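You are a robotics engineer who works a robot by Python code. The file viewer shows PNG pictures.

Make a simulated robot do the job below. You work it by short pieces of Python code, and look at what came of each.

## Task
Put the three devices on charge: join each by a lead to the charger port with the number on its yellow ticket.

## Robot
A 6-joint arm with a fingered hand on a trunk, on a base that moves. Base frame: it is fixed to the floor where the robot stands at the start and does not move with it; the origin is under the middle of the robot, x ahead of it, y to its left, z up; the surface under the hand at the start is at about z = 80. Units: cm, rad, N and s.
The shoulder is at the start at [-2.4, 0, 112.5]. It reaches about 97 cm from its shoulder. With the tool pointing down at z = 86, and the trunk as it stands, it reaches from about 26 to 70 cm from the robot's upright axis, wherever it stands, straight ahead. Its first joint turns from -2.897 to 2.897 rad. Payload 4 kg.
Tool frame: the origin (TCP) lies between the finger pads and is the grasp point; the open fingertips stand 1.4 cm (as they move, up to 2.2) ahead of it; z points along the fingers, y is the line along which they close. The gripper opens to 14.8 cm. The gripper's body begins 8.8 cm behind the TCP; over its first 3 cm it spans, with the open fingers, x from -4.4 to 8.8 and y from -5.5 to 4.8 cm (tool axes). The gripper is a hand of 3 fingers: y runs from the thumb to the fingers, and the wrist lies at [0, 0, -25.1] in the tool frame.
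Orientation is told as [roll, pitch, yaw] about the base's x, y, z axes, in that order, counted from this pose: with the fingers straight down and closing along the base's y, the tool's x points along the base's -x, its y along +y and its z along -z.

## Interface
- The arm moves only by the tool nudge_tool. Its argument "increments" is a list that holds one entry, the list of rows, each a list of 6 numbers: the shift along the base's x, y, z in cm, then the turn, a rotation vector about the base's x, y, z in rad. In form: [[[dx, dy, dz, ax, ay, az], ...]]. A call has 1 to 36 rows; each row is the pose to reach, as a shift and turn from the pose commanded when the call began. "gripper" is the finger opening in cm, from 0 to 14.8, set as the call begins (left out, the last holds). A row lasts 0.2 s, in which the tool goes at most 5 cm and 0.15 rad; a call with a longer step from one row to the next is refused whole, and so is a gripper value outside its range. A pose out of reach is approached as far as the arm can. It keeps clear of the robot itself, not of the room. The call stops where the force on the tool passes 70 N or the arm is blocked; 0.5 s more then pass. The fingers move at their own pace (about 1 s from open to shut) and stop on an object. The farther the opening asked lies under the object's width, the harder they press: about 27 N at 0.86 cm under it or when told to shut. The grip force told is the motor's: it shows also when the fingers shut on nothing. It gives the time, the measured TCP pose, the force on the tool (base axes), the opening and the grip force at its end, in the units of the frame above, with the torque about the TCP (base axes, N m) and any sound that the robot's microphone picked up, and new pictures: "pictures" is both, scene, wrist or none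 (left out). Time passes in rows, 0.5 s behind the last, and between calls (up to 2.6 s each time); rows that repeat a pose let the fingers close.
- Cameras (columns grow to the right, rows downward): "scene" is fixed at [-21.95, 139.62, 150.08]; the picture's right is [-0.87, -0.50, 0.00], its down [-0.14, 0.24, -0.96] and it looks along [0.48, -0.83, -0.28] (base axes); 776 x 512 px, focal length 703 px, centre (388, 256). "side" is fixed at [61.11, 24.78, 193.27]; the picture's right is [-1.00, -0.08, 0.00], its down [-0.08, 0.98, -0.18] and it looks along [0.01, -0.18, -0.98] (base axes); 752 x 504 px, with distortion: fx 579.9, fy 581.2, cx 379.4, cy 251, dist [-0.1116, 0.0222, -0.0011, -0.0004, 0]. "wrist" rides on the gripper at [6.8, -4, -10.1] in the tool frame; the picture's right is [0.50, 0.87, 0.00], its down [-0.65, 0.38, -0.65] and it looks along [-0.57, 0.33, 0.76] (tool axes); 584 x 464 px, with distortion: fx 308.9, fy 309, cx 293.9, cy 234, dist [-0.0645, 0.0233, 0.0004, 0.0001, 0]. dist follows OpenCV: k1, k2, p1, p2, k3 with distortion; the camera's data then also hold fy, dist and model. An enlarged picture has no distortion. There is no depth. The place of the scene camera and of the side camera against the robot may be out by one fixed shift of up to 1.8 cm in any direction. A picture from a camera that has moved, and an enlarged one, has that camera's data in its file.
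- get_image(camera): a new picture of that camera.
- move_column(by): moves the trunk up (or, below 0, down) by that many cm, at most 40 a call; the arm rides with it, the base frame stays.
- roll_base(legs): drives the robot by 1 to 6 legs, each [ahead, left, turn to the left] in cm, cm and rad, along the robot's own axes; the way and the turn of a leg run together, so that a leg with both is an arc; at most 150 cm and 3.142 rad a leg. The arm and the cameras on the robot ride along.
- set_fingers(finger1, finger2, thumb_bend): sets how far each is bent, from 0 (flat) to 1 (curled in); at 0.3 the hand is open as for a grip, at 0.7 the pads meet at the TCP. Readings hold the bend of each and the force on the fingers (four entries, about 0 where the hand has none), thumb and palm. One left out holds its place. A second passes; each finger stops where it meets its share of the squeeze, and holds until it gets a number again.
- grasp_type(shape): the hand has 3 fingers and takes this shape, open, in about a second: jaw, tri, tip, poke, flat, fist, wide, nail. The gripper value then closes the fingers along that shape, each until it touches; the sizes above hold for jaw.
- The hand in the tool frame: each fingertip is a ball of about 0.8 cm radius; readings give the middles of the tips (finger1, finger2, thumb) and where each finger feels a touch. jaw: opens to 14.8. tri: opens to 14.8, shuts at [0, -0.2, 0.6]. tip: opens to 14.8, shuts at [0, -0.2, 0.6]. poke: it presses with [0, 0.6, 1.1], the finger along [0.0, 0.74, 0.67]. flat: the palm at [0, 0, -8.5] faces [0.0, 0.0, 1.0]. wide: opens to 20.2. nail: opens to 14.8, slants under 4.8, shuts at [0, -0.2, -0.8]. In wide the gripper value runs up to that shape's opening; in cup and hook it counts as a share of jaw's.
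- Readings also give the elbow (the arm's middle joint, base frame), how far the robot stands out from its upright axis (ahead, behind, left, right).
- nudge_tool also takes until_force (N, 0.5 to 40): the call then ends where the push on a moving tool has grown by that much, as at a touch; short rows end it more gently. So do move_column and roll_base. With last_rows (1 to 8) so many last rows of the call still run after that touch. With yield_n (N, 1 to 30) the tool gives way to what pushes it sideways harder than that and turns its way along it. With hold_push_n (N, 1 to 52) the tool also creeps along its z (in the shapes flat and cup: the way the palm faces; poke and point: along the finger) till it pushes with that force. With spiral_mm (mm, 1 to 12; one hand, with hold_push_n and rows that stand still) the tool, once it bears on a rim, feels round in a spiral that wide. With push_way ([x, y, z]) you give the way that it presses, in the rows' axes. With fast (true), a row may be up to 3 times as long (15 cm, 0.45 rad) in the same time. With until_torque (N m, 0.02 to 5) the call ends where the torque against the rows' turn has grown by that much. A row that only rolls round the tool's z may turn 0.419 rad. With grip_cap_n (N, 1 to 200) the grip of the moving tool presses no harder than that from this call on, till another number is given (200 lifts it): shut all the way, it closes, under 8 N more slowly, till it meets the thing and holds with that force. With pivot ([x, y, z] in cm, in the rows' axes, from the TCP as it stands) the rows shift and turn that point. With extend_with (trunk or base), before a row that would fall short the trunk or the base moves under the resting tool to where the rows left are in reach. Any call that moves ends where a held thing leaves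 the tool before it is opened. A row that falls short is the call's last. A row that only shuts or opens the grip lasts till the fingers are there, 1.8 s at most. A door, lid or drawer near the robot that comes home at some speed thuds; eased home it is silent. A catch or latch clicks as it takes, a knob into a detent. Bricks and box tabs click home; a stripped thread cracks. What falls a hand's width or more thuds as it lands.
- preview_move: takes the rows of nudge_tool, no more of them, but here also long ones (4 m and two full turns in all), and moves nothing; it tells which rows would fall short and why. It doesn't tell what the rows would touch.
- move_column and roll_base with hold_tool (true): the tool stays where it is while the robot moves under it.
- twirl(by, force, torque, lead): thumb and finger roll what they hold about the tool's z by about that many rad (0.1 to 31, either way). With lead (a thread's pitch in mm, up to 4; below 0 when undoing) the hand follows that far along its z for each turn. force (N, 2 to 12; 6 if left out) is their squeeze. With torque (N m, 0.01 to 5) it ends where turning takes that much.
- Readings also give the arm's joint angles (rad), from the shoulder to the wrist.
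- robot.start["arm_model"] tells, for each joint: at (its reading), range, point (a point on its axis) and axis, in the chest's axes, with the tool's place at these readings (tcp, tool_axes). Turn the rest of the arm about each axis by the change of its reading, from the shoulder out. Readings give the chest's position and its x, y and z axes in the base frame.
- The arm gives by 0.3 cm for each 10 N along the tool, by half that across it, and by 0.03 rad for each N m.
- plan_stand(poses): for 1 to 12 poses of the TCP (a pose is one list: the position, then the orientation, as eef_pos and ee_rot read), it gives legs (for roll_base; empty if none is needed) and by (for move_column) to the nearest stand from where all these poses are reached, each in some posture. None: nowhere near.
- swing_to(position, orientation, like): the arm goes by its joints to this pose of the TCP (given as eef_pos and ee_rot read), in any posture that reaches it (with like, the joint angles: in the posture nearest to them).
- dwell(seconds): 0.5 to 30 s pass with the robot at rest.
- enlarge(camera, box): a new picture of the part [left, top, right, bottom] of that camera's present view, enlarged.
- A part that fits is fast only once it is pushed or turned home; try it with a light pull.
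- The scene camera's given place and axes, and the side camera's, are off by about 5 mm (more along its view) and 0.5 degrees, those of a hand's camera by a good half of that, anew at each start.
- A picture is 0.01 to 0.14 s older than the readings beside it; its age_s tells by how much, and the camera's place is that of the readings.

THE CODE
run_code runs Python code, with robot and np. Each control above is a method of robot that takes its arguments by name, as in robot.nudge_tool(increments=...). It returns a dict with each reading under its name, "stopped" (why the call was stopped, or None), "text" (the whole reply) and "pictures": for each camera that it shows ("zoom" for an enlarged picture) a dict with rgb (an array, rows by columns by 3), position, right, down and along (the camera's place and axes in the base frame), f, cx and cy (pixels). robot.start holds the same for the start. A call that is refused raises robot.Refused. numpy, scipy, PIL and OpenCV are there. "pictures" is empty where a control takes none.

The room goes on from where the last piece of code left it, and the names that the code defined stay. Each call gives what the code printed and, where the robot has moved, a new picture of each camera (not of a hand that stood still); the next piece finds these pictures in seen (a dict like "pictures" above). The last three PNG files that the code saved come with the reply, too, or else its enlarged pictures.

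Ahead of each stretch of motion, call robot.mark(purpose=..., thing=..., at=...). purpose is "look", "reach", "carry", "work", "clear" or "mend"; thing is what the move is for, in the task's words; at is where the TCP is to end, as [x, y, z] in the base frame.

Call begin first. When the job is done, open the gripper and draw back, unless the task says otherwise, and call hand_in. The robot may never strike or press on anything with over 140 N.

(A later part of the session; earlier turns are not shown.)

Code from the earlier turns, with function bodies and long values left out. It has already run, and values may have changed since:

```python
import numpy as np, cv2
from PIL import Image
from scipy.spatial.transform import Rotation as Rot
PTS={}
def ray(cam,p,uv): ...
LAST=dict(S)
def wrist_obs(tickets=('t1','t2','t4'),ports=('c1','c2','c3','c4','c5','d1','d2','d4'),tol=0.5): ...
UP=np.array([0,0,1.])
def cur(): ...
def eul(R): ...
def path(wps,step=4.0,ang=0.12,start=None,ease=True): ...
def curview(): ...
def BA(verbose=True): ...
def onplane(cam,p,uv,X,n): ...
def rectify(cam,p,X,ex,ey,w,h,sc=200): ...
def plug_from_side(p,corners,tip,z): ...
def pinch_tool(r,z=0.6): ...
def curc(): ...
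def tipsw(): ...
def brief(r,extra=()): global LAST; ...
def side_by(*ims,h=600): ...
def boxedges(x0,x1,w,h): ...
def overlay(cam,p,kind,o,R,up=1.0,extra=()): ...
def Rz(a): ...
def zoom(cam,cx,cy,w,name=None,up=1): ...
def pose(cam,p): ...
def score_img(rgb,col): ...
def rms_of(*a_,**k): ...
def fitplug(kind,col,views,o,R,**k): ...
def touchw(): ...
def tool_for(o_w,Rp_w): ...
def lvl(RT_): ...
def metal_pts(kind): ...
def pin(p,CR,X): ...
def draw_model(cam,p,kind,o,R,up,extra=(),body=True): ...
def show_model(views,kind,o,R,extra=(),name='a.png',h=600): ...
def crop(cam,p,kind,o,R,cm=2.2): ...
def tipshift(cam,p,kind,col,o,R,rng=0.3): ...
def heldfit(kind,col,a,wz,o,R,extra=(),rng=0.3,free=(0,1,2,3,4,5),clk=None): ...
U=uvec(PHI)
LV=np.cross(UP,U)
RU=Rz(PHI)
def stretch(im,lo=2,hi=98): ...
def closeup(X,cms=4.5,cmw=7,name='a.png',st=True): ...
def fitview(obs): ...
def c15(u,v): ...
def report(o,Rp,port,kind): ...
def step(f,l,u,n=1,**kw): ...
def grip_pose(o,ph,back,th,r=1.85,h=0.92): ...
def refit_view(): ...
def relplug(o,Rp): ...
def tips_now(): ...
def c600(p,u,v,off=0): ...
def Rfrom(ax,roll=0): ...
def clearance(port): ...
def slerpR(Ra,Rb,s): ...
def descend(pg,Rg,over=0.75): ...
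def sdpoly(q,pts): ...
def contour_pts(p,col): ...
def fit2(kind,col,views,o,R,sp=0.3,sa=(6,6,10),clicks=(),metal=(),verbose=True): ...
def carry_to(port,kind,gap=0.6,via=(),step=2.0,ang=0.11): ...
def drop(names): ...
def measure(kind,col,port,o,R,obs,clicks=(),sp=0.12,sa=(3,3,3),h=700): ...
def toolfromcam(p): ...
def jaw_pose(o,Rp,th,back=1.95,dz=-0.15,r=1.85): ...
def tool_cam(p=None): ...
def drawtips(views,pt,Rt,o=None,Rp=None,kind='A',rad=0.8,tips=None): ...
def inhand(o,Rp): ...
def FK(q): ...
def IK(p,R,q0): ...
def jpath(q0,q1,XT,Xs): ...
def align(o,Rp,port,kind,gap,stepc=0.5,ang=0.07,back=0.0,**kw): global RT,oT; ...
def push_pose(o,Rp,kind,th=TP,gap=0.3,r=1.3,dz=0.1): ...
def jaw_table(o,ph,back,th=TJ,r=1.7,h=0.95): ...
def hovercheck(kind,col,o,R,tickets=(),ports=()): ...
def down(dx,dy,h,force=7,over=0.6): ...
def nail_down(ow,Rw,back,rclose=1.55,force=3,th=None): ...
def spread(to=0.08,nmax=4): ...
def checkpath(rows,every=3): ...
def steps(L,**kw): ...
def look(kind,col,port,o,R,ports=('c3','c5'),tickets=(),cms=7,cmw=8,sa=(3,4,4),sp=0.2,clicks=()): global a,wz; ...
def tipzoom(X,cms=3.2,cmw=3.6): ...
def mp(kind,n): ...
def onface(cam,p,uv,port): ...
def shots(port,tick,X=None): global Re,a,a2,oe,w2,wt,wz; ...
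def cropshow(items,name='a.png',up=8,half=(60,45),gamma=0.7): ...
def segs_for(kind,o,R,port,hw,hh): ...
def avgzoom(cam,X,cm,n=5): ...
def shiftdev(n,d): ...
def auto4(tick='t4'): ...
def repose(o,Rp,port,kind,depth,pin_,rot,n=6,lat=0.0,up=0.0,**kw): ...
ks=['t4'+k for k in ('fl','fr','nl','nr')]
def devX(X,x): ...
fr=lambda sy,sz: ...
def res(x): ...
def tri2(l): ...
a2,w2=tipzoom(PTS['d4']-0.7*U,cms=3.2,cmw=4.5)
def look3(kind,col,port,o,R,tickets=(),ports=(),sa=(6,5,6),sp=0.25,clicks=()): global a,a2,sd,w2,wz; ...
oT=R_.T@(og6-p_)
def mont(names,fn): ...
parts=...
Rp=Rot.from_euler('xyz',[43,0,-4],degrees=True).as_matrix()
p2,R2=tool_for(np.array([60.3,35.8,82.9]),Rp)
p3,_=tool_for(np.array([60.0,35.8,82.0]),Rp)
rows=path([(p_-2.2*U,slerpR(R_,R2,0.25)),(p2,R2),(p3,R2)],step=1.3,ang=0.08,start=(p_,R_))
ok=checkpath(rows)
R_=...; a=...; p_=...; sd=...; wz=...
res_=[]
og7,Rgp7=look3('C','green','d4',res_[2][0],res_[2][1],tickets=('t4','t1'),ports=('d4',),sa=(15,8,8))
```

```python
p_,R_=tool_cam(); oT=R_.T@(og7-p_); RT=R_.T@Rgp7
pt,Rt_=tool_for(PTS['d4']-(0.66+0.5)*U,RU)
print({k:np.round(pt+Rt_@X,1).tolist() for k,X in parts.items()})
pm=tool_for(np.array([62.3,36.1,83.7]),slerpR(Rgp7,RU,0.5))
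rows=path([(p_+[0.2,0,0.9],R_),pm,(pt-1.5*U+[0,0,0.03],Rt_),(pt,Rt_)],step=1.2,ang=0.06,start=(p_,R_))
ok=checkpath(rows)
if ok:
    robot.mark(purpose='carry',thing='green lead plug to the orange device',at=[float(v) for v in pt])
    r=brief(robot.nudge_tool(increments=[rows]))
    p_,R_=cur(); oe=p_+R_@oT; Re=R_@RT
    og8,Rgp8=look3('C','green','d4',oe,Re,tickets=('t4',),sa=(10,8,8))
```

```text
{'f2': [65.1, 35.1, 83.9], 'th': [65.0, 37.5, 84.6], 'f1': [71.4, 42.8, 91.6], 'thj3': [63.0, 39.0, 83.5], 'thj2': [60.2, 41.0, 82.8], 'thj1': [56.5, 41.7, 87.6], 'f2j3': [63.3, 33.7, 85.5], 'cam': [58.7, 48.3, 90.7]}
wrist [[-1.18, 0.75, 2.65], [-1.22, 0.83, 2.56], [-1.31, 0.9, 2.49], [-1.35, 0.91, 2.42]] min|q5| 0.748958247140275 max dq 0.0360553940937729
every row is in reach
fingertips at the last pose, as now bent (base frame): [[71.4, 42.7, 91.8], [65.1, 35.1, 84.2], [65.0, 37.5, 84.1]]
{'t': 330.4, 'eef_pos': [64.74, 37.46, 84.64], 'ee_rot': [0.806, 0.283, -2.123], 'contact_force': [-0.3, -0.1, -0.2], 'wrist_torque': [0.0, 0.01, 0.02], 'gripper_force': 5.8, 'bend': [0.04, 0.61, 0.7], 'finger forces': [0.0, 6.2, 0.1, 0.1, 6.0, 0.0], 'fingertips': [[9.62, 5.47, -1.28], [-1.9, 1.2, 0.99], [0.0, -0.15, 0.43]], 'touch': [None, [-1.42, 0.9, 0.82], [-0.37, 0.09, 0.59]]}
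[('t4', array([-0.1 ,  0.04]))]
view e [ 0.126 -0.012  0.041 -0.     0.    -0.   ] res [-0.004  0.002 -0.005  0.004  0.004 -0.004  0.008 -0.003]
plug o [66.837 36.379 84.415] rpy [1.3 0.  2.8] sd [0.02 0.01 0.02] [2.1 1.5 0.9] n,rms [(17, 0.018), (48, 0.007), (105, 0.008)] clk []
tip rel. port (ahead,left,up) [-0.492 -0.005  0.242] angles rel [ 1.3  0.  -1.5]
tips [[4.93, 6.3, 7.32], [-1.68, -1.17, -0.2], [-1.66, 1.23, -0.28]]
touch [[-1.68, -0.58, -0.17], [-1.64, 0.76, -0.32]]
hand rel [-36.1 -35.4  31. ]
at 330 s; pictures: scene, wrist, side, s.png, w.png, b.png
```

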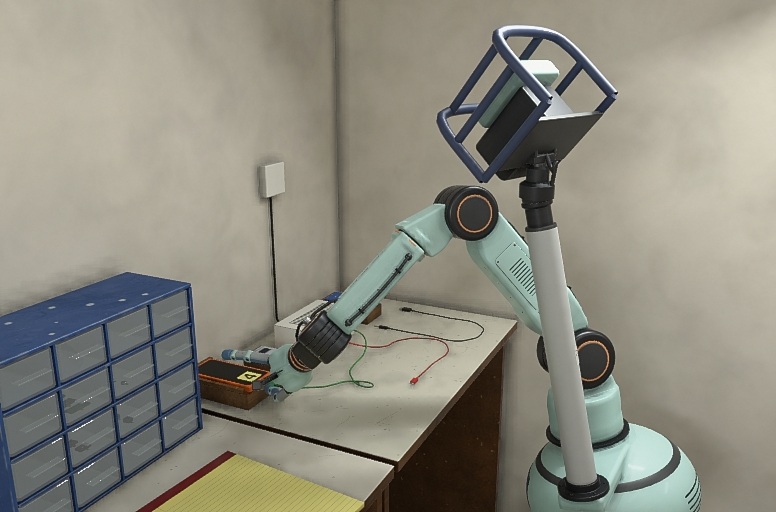

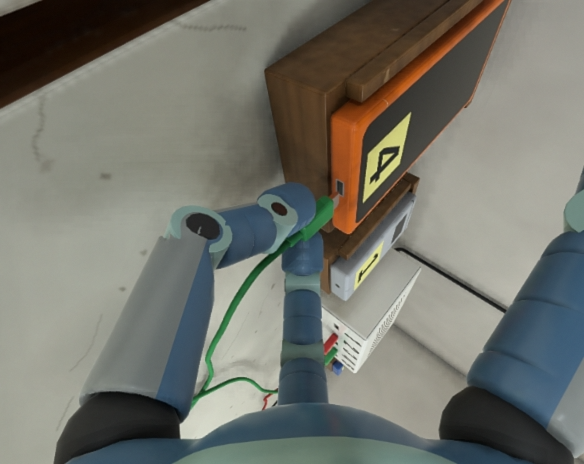

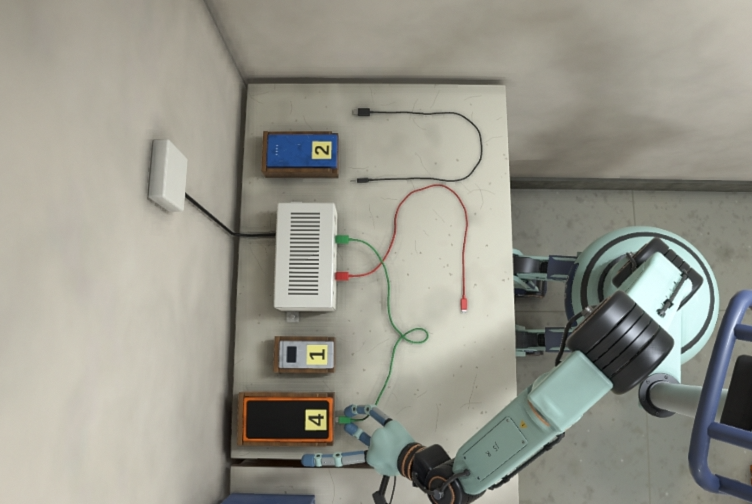

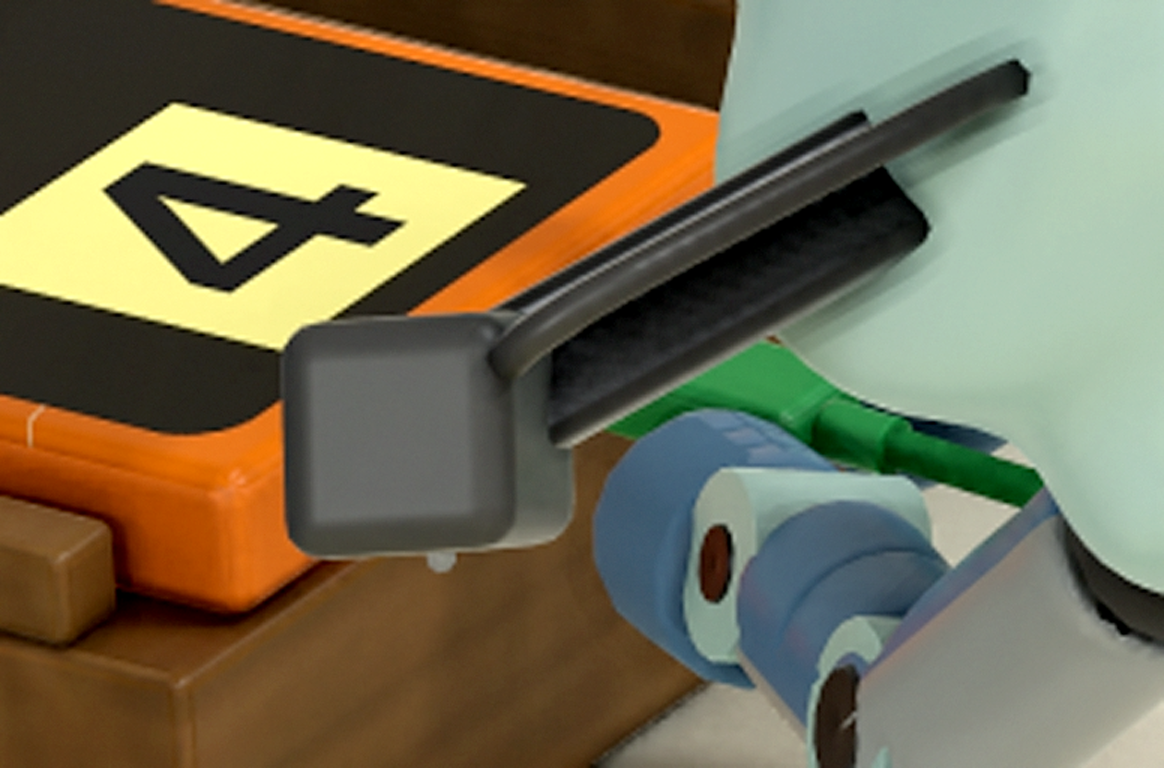

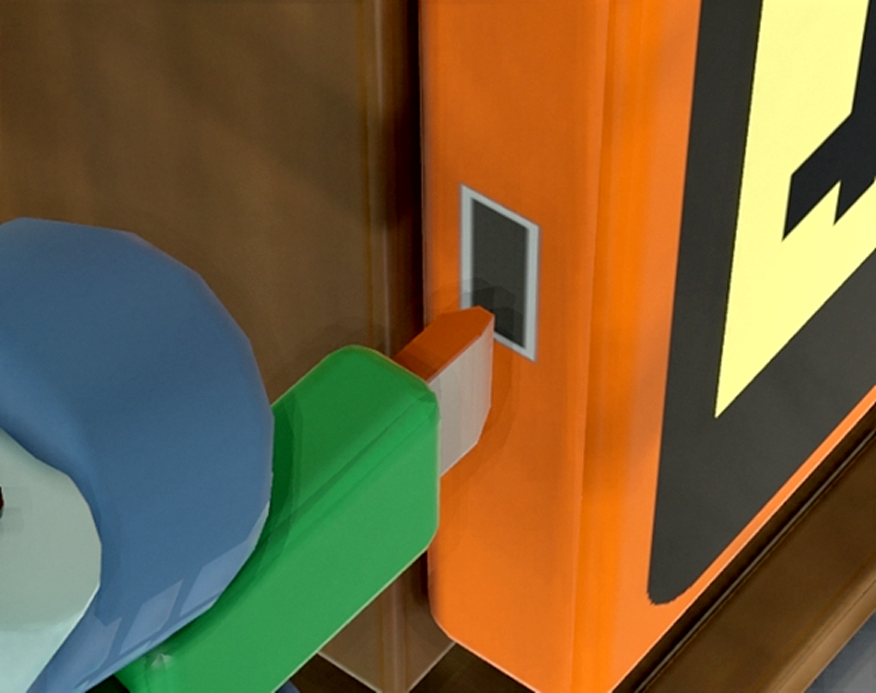

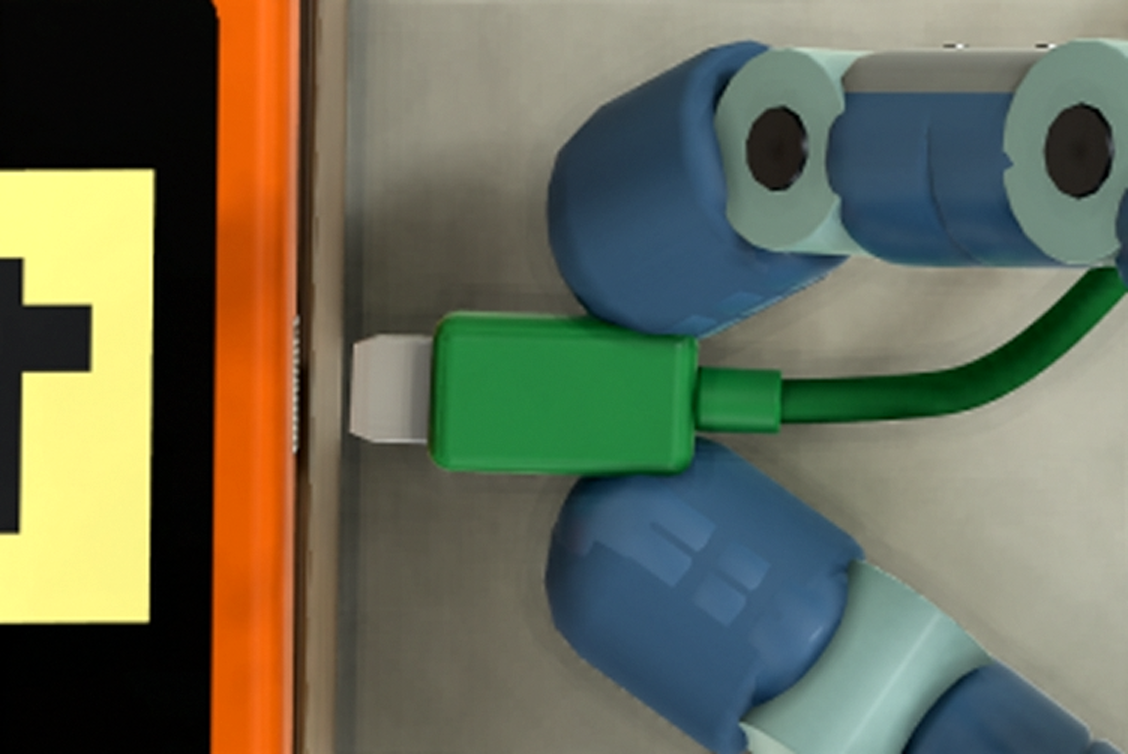

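```python
p_,R_=cur()
robot.mark(purpose='work',thing='green lead plug into the orange device',at=[float(v) for v in p_+1.15*U-0.24*UP])
r=steps([(0.12,0,-0.13),(0.25,0,-0.24),(0.38,0,-0.24)])
og9,Rgp9=look3('C','green','d4',og8+0.38*U-0.24*UP,Rgp8,tickets=('t4',),sa=(3,3,3),sp=0.15)
S=segs_for('C',og9,Rgp9,'d4',0.55,0.245)
cropshow([('wrist',w2,PTS['d4']-0.3*U,S)],name='s.png',up=8,half=(65,50))
```

```text
{'t': 331.3, 'eef_pos': [65.07, 37.49, 84.34], 'ee_rot': [0.806, 0.283, -2.123], 'contact_force': [-0.1, 0.2, 0.0], 'wrist_torque': [0.0, 0.01, 0.01], 'gripper_force': 6.7, 'bend': [0.04, 0.61, 0.7], 'finger forces': [0.0, 6.1, 0.1, 0.0, 6.4, 0.0], 'fingertips': [[9.62, 5.47, -1.28], [-1.79, 1.18, 1.07], [0.0, -0.15, 0.43]], 'touch': [None, [-1.4, 0.87, 0.84], [-0.46, 0.1, 0.62]]}
[('t4', array([-0.13,  0.08]))]
view e [ 0.176  0.005  0.04  -0.     0.    -0.001] res [-0.005  0.004 -0.004  0.005  0.004 -0.007  0.009 -0.004]
plug o [67.235 36.411 84.128] rpy [ 1.3 -0.9  3.9] sd [0.01 0.01 0.01] [1.8 1.3 0.9] n,rms [(16, 0.02), (50, 0.006), (104, 0.009)] clk []
tip rel. port (ahead,left,up) [-0.093  0.009 -0.034] angles rel [ 1.3 -0.9 -0.4]
tips [[5.16, 6.17, 7.24], [-1.61, -1.1, -0.21], [-1.65, 1.22, -0.26]]
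touch [[-1.69, -0.55, -0.18], [-1.66, 0.67, -0.33]]
hand rel [-35.6 -34.6  29.6]
at 331 s; pictures: scene, wrist, side, w.png, b.png, s.png
```

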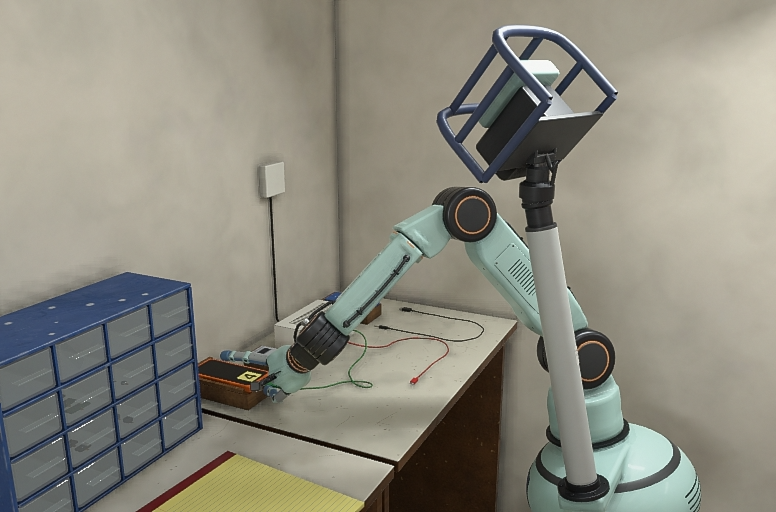

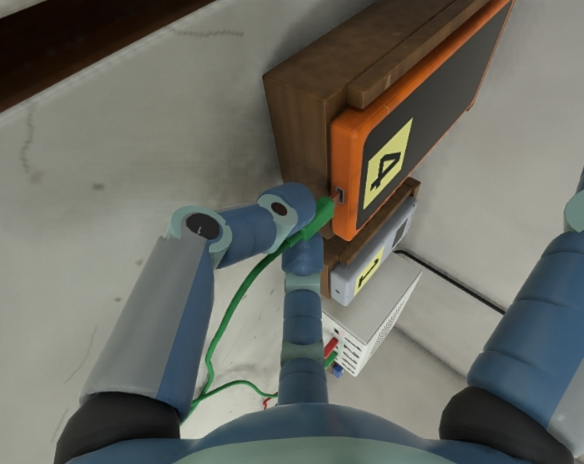

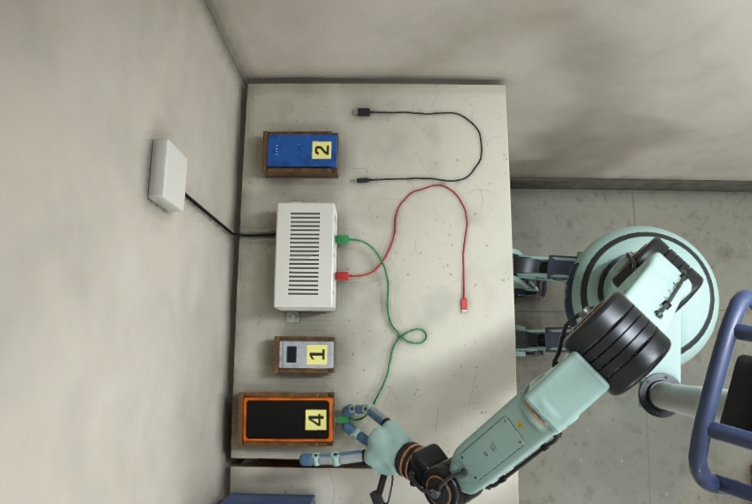

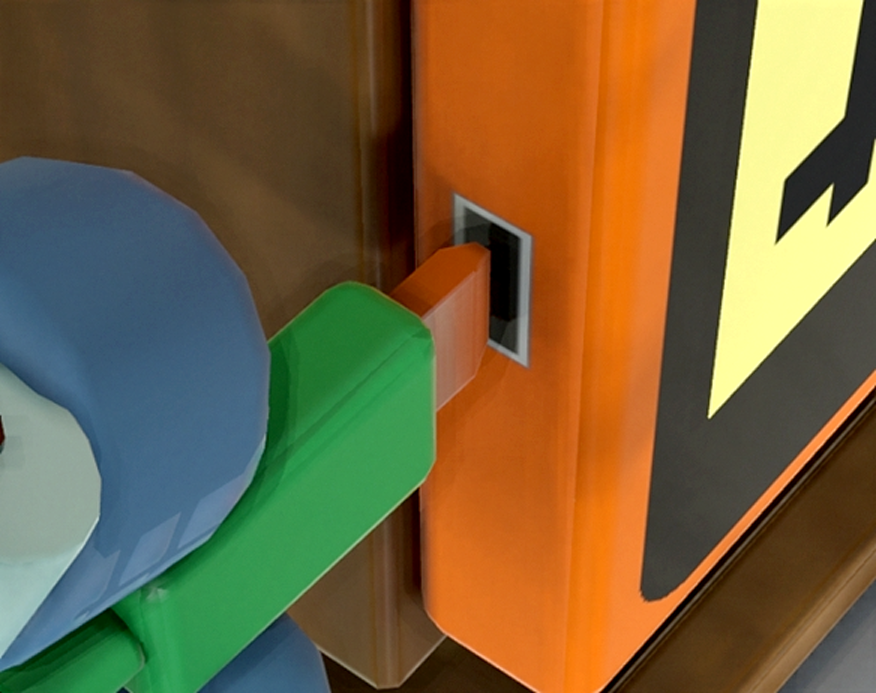

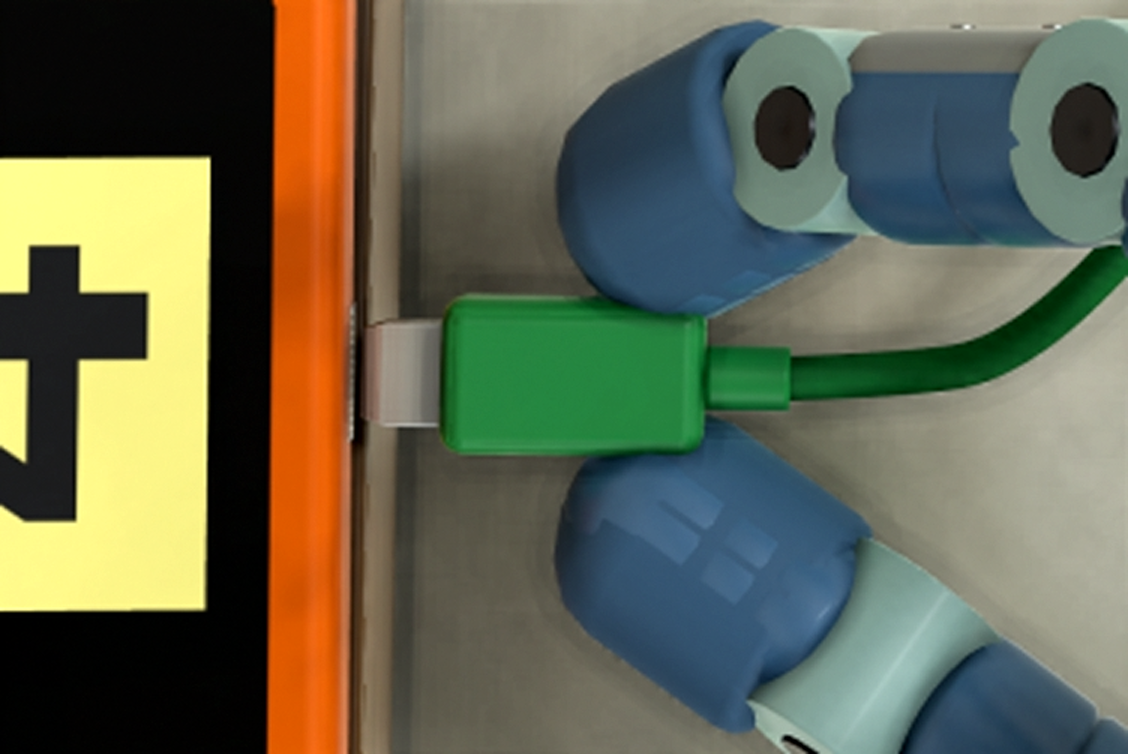

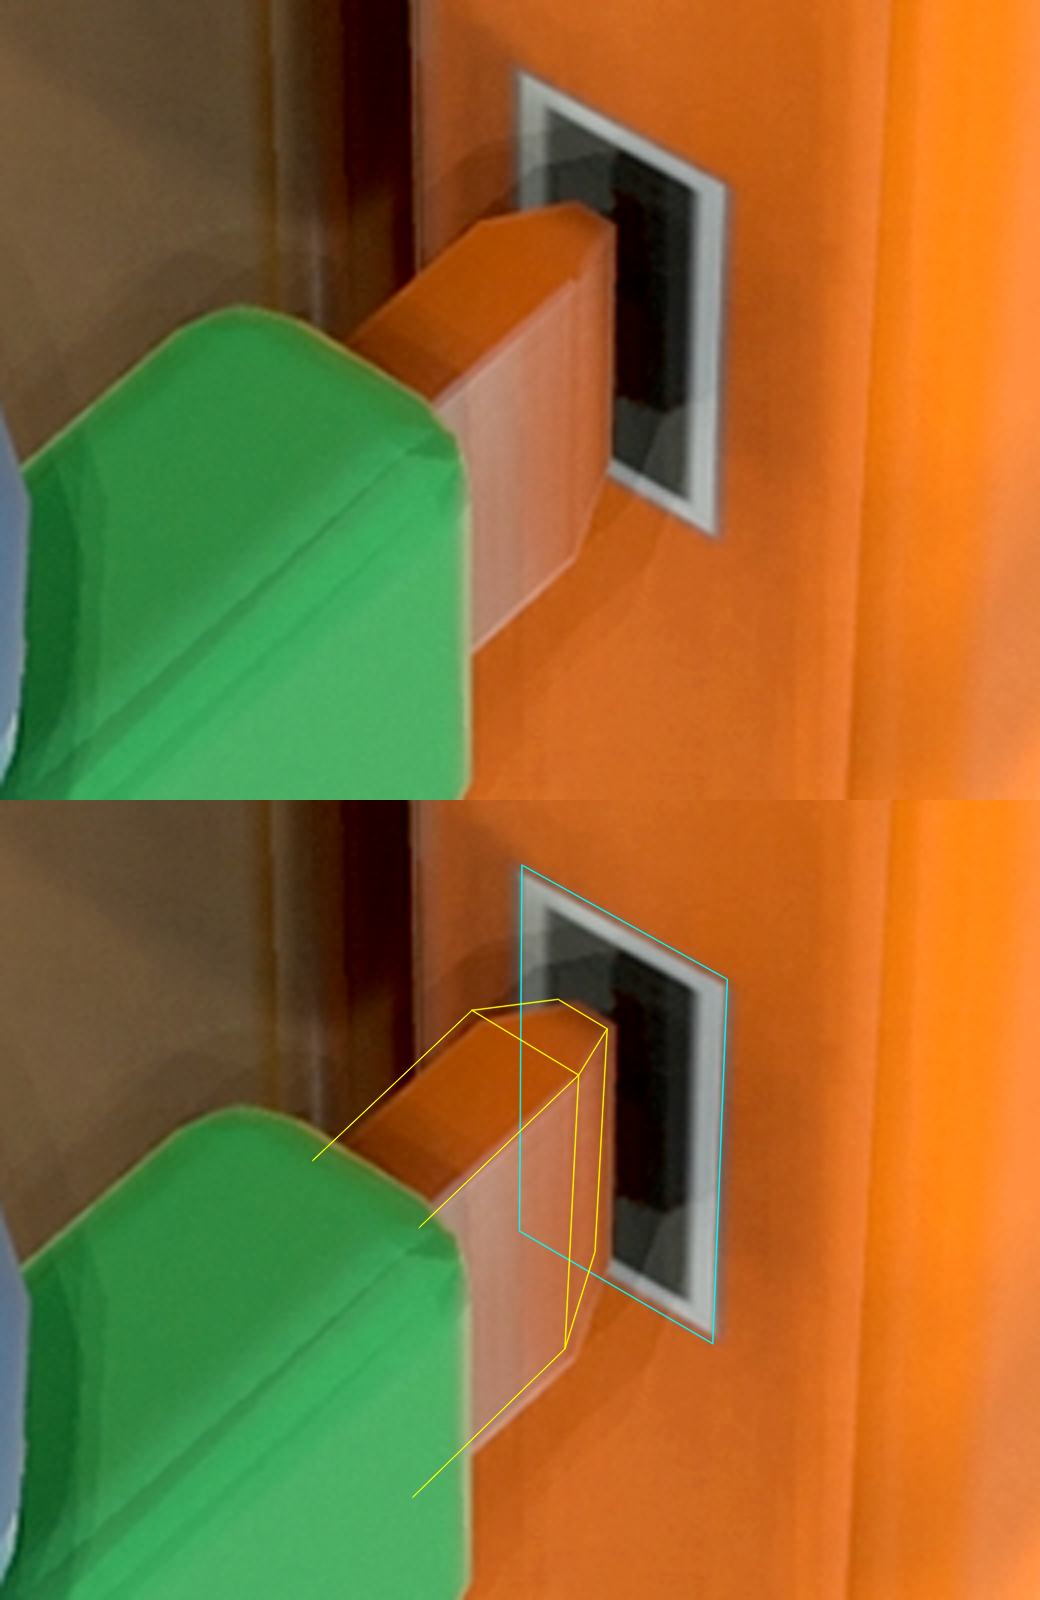

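```python
r=steps([(0.12,0,0.02),(0.24,0,0.03),(0.35,0,0.04),(0.45,0,0.05)])
og10,Rgp10=look3('C','green','d4',og9+0.33*U,Rgp9,tickets=('t4',),sa=(4,4,4),sp=0.15)
```

```text
{'t': 332.5, 'eef_pos': [65.53, 37.68, 84.36], 'ee_rot': [0.804, 0.283, -2.124], 'contact_force': [-2.5, 0.2, -1.2], 'wrist_torque': [0.0, 0.02, -0.06], 'gripper_force': 6.2, 'bend': [0.04, 0.61, 0.7], 'finger forces': [0.0, 6.5, 0.0, 0.0, 6.4, 0.0], 'fingertips': [[9.62, 5.47, -1.28], [-1.89, 1.0, 0.87], [0.0, -0.15, 0.43]], 'touch': [None, [-1.53, 0.76, 0.76], [-0.49, 0.14, 0.59]]}
[('t4', array([0.02, 0.21]))]
view e [ 0.164  0.079 -0.143 -0.     0.001 -0.   ] res [-0.005  0.009 -0.003 -0.     0.004 -0.012  0.004 -0.001]
plug o [67.431 36.408 84.146] rpy [ 1.7 -0.   0.2] sd [0.02 0.01 0.02] [2.2 1.5 1. ] n,rms [(14, 0.018), (41, 0.005), (98, 0.009)] clk []
tip rel. port (ahead,left,up) [ 0.102 -0.051 -0.026] angles rel [ 1.7 -0.  -4. ]
tips [[4.81, 6.67, 7.33], [-1.67, -1.0, -0.16], [-1.58, 1.26, -0.21]]
touch [[-1.69, -0.55, -0.17], [-1.58, 0.66, -0.23]]
hand rel [-36.3 -35.   33.7]
at 333 s; pictures: scene, wrist, side, s.png, w.png, b.png
```

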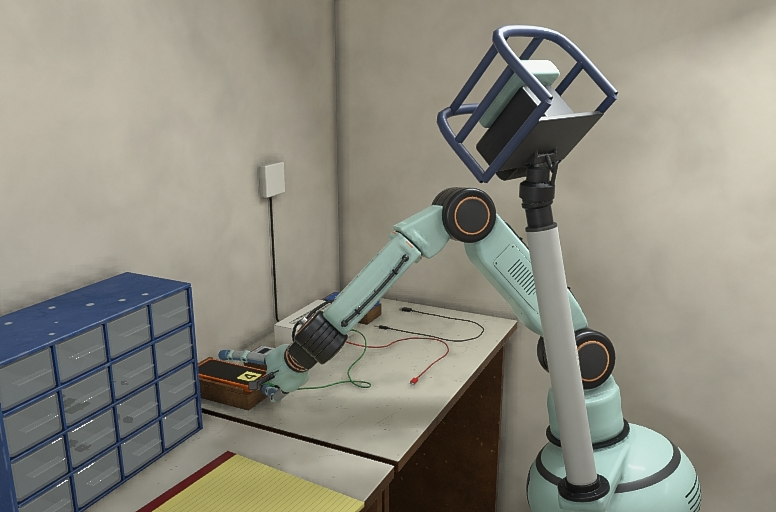

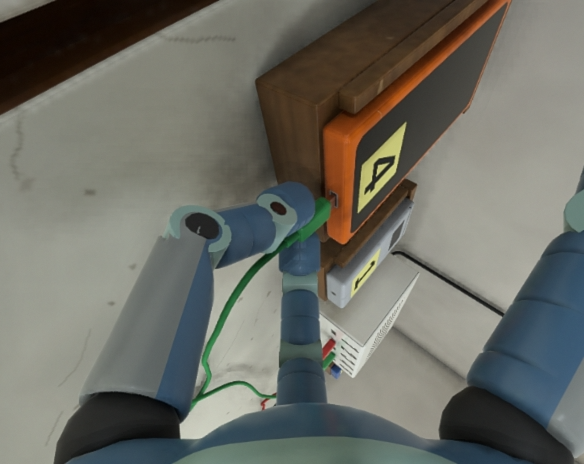

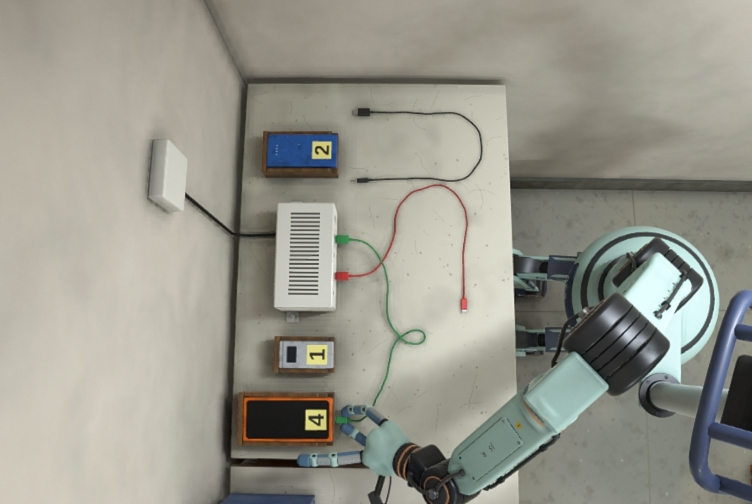

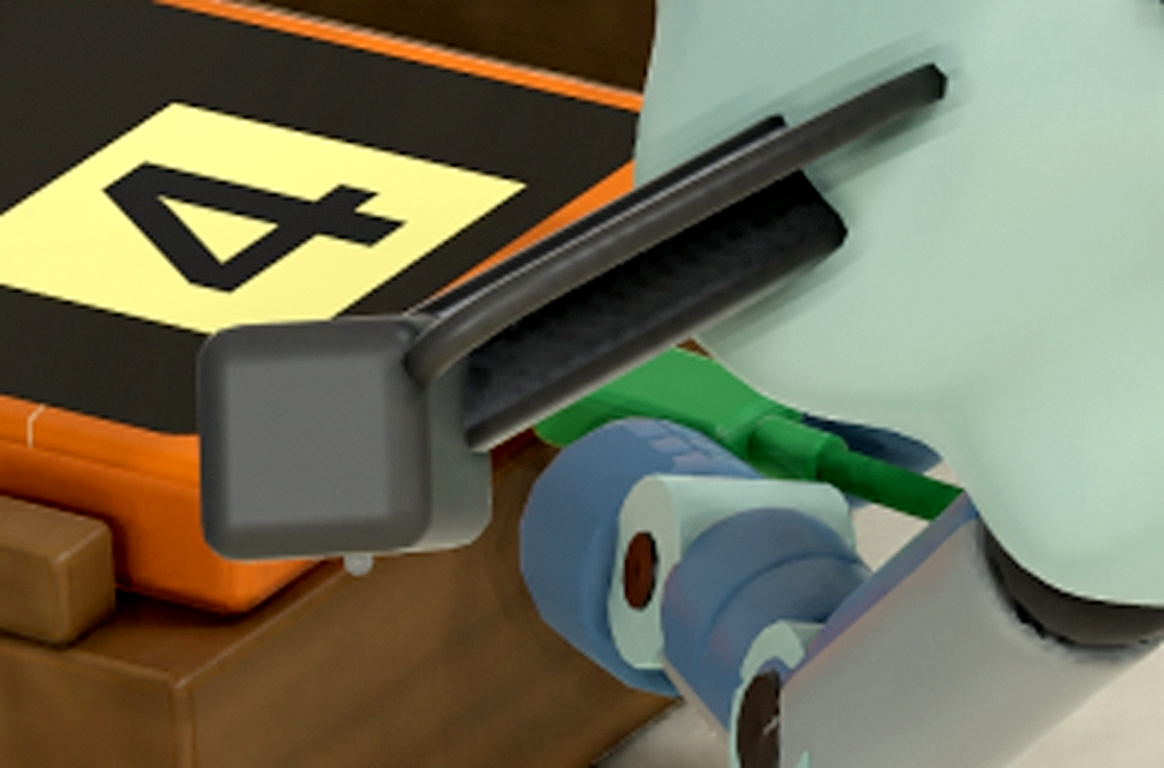

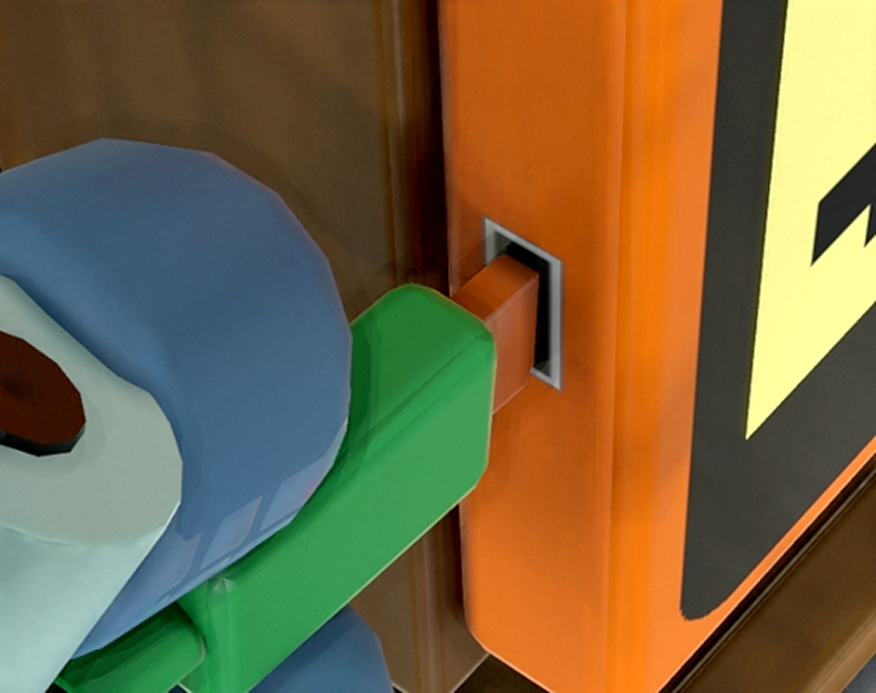

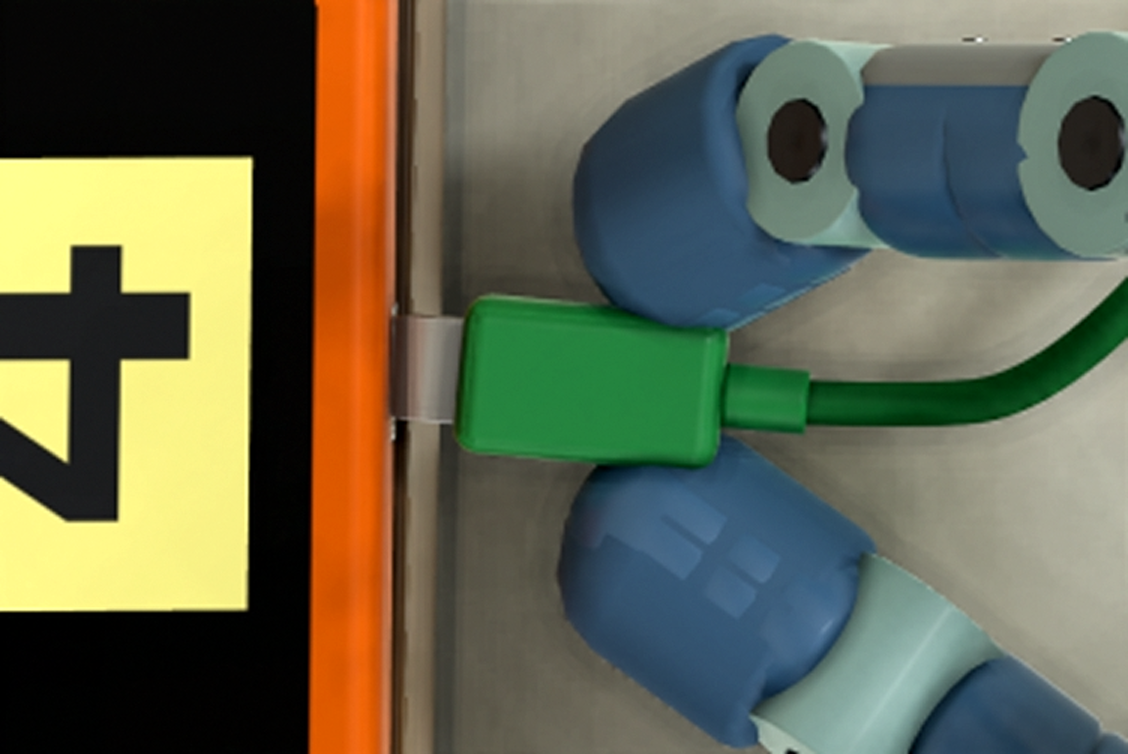

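```python
def pushrows(f,l,u,rot=(0,0,0),n=3,pivot=None):
    p_,R_=tool_cam(); X0=pivot; rv=RU@np.radians(rot); rows=[]
    for i in range(1,n+1):
        s=i/n; p=X0+(f*U+l*LV+u*UP)*s+Rot.from_rotvec(rv*s).apply(p_-X0); rows.append([float(v) for v in np.r_[p-p_,rv*s]])
    return rows
r=brief(robot.nudge_tool(increments=[pushrows(0.35,-0.22,0.04,(0,0,3),n=3,pivot=og10+Rgp10@[-1.65,0,0])]))
og11,Rgp11=look3('C','green','d4',og10+0.08*U,RU,tickets=('t4',),sa=(4,4,4),sp=0.15)
```

```text
{'t': 333.4, 'eef_pos': [65.6, 37.42, 84.5], 'ee_rot': [0.802, 0.282, -2.075], 'contact_force': [-8.0, 0.7, -0.8], 'wrist_torque': [0.03, 0.04, -0.05], 'gripper_force': 6.8, 'bend': [0.04, 0.62, 0.7], 'finger forces': [0.0, 6.1, 0.0, 0.0, 7.9, 0.0], 'fingertips': [[9.62, 5.47, -1.28], [-1.96, 0.92, 0.85], [0.04, -0.35, 0.55]], 'touch': [None, [-1.44, 0.62, 0.85], [-0.42, 0.04, 0.66]]}
[('t4', array([0.07, 0.08]))]
view e [ 0.112 -0.041 -0.139 -0.     0.001  0.   ] res [-0.006  0.003 -0.    -0.    -0.002  0.008  0.008 -0.013]
plug o [67.507 36.425 84.143] rpy [-0.1  0.2  5.4] sd [0.02 0.01 0.03] [3.3 1.7 1.1] n,rms [(12, 0.008), (28, 0.022), (90, 0.01)] clk []
tip rel. port (ahead,left,up) [ 0.18   0.02  -0.032] angles rel [-0.1  0.2  1.1]
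tips [[5.18, 6.03, 7.65], [-1.66, -1.14, -0.17], [-1.38, 1.22, -0.29]]
touch [[-1.52, -0.56, -0.23], [-1.37, 0.62, -0.22]]
hand rel [-34.5 -36.1  30.4]
at 333 s; pictures: scene, wrist, side, s.png, w.png, b.png
```

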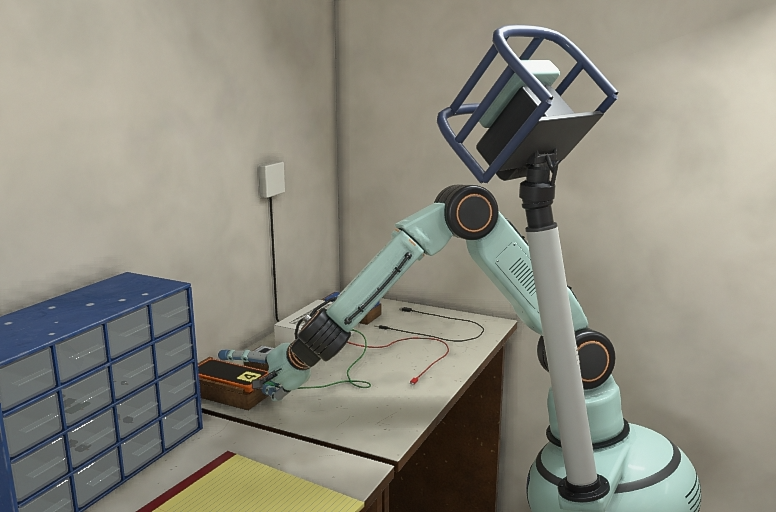

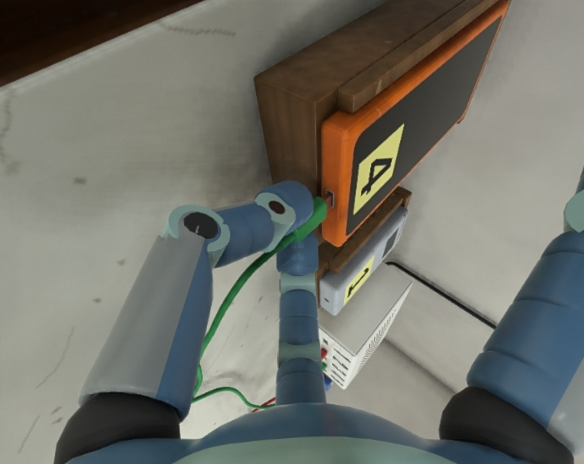

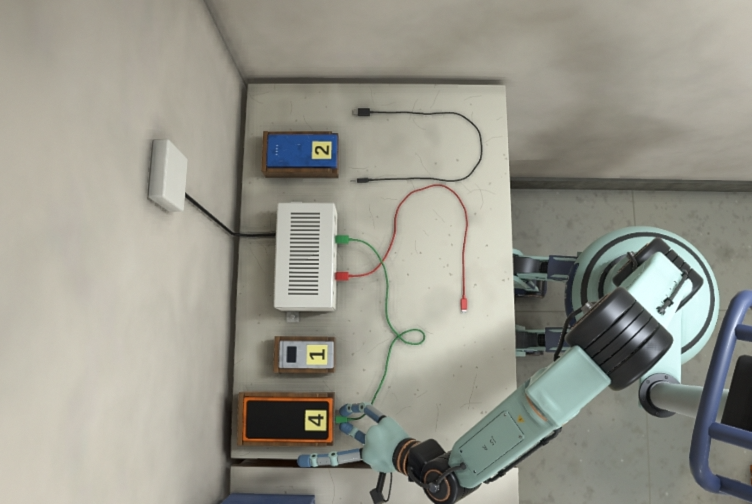

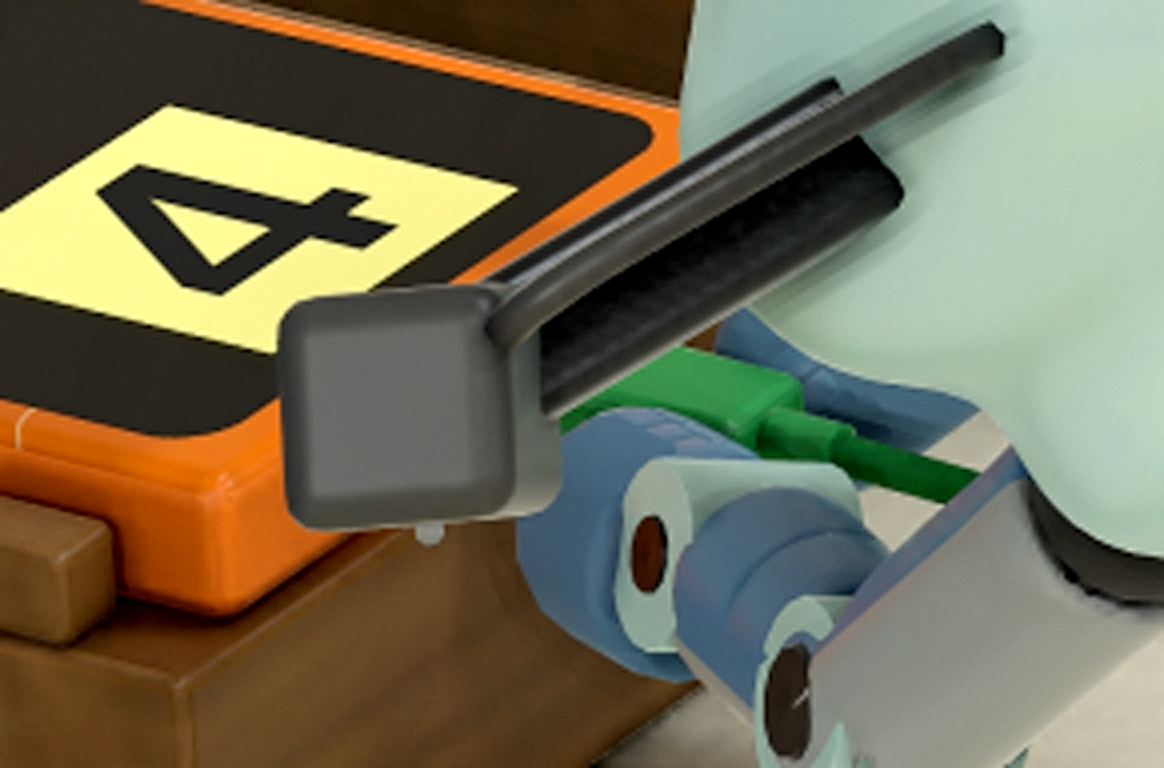

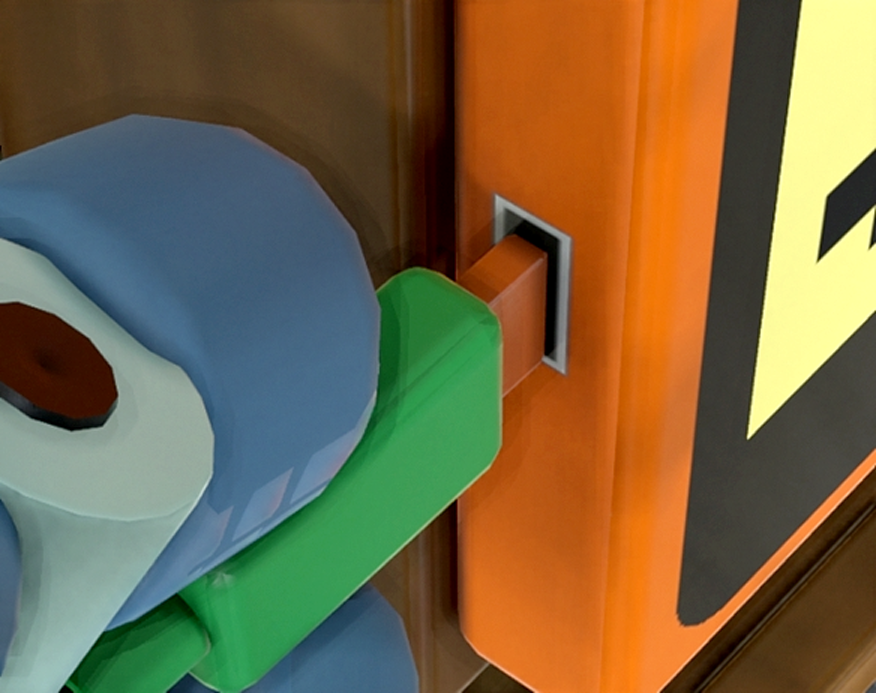

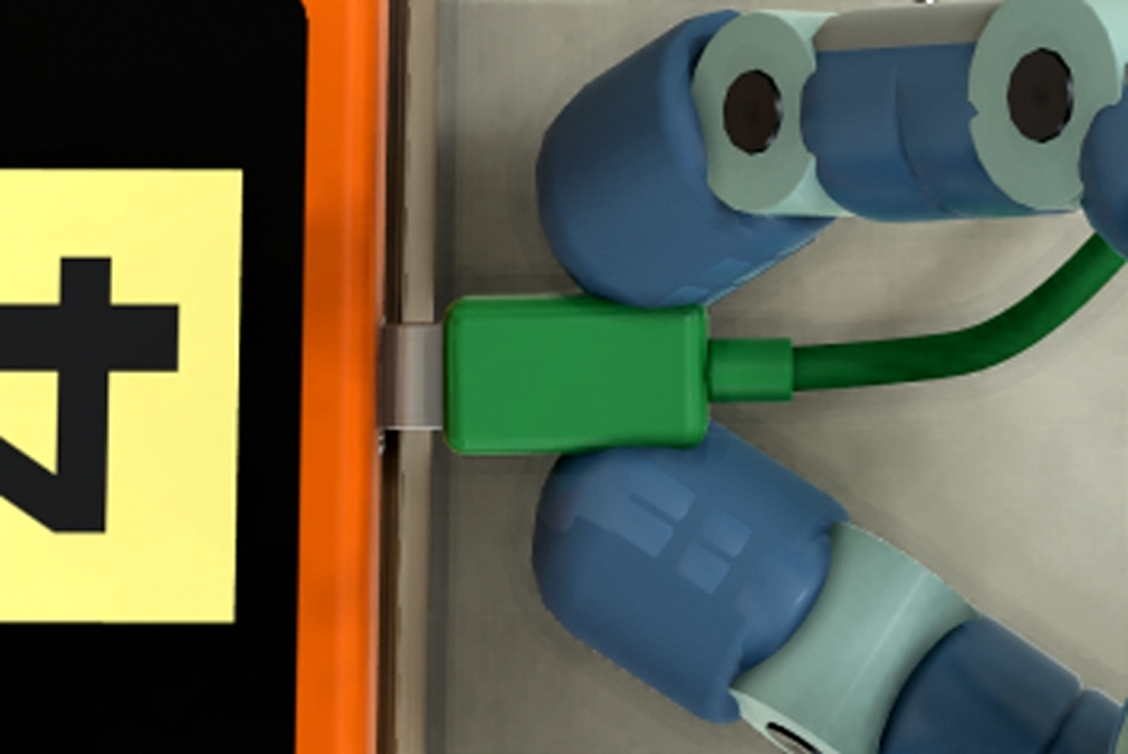

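```python
for k in ks+['d4']: PTS[k]=PTS[k]+0.05*U+0.02*LV
r=steps([(0.09,-0.02,0.01),(0.18,-0.04,0.02),(0.26,-0.06,0.03)])
print([l for l in r['text'].split('\n') if 'sound' in l or 'hear' in l])
og12,Rgp12=look3('C','green','d4',og11+0.08*U,RU,tickets=('t4',),sa=(4,4,4),sp=0.25)
```

```text
{'t': 334.1, 'eef_pos': [65.78, 37.37, 84.44], 'ee_rot': [0.802, 0.282, -2.075], 'contact_force': [-8.6, 1.5, -1.1], 'wrist_torque': [0.03, 0.06, -0.05], 'gripper_force': 7.1, 'bend': [0.04, 0.62, 0.7], 'finger forces': [0.1, 6.2, 0.1, 0.0, 8.2, 0.0], 'fingertips': [[9.62, 5.47, -1.28], [-1.96, 0.92, 0.85], [0.04, -0.35, 0.55]], 'touch': [None, [-1.46, 0.61, 0.78], [-0.43, -0.06, 0.58]]}
[]
[('t4', array([0.  , 0.05]))]
view e [ 0.157 -0.08  -0.086 -0.     0.001  0.001] res [-0.011  0.006 -0.001 -0.005  0.     0.006  0.013 -0.009]
plug o [67.514 36.421 84.132] rpy [-0.1 -0.3  6.2] sd [0.02 0.01 0.03] [3.3 1.8 1.2] n,rms [(17, 0.006), (30, 0.014), (87, 0.01)] clk []
tip rel. port (ahead,left,up) [ 0.136  0.005 -0.037] angles rel [-0.1 -0.3  1.9]
tips [[5.43, 5.94, 7.66], [-1.58, -1.12, -0.1], [-1.26, 1.24, -0.21]]
touch [[-1.49, -0.54, -0.12], [-1.37, 0.7, -0.17]]
hand rel [-34.2 -35.7  29.3]
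at 334 s; pictures: scene, wrist, side, s.png, w.png, b.png
```

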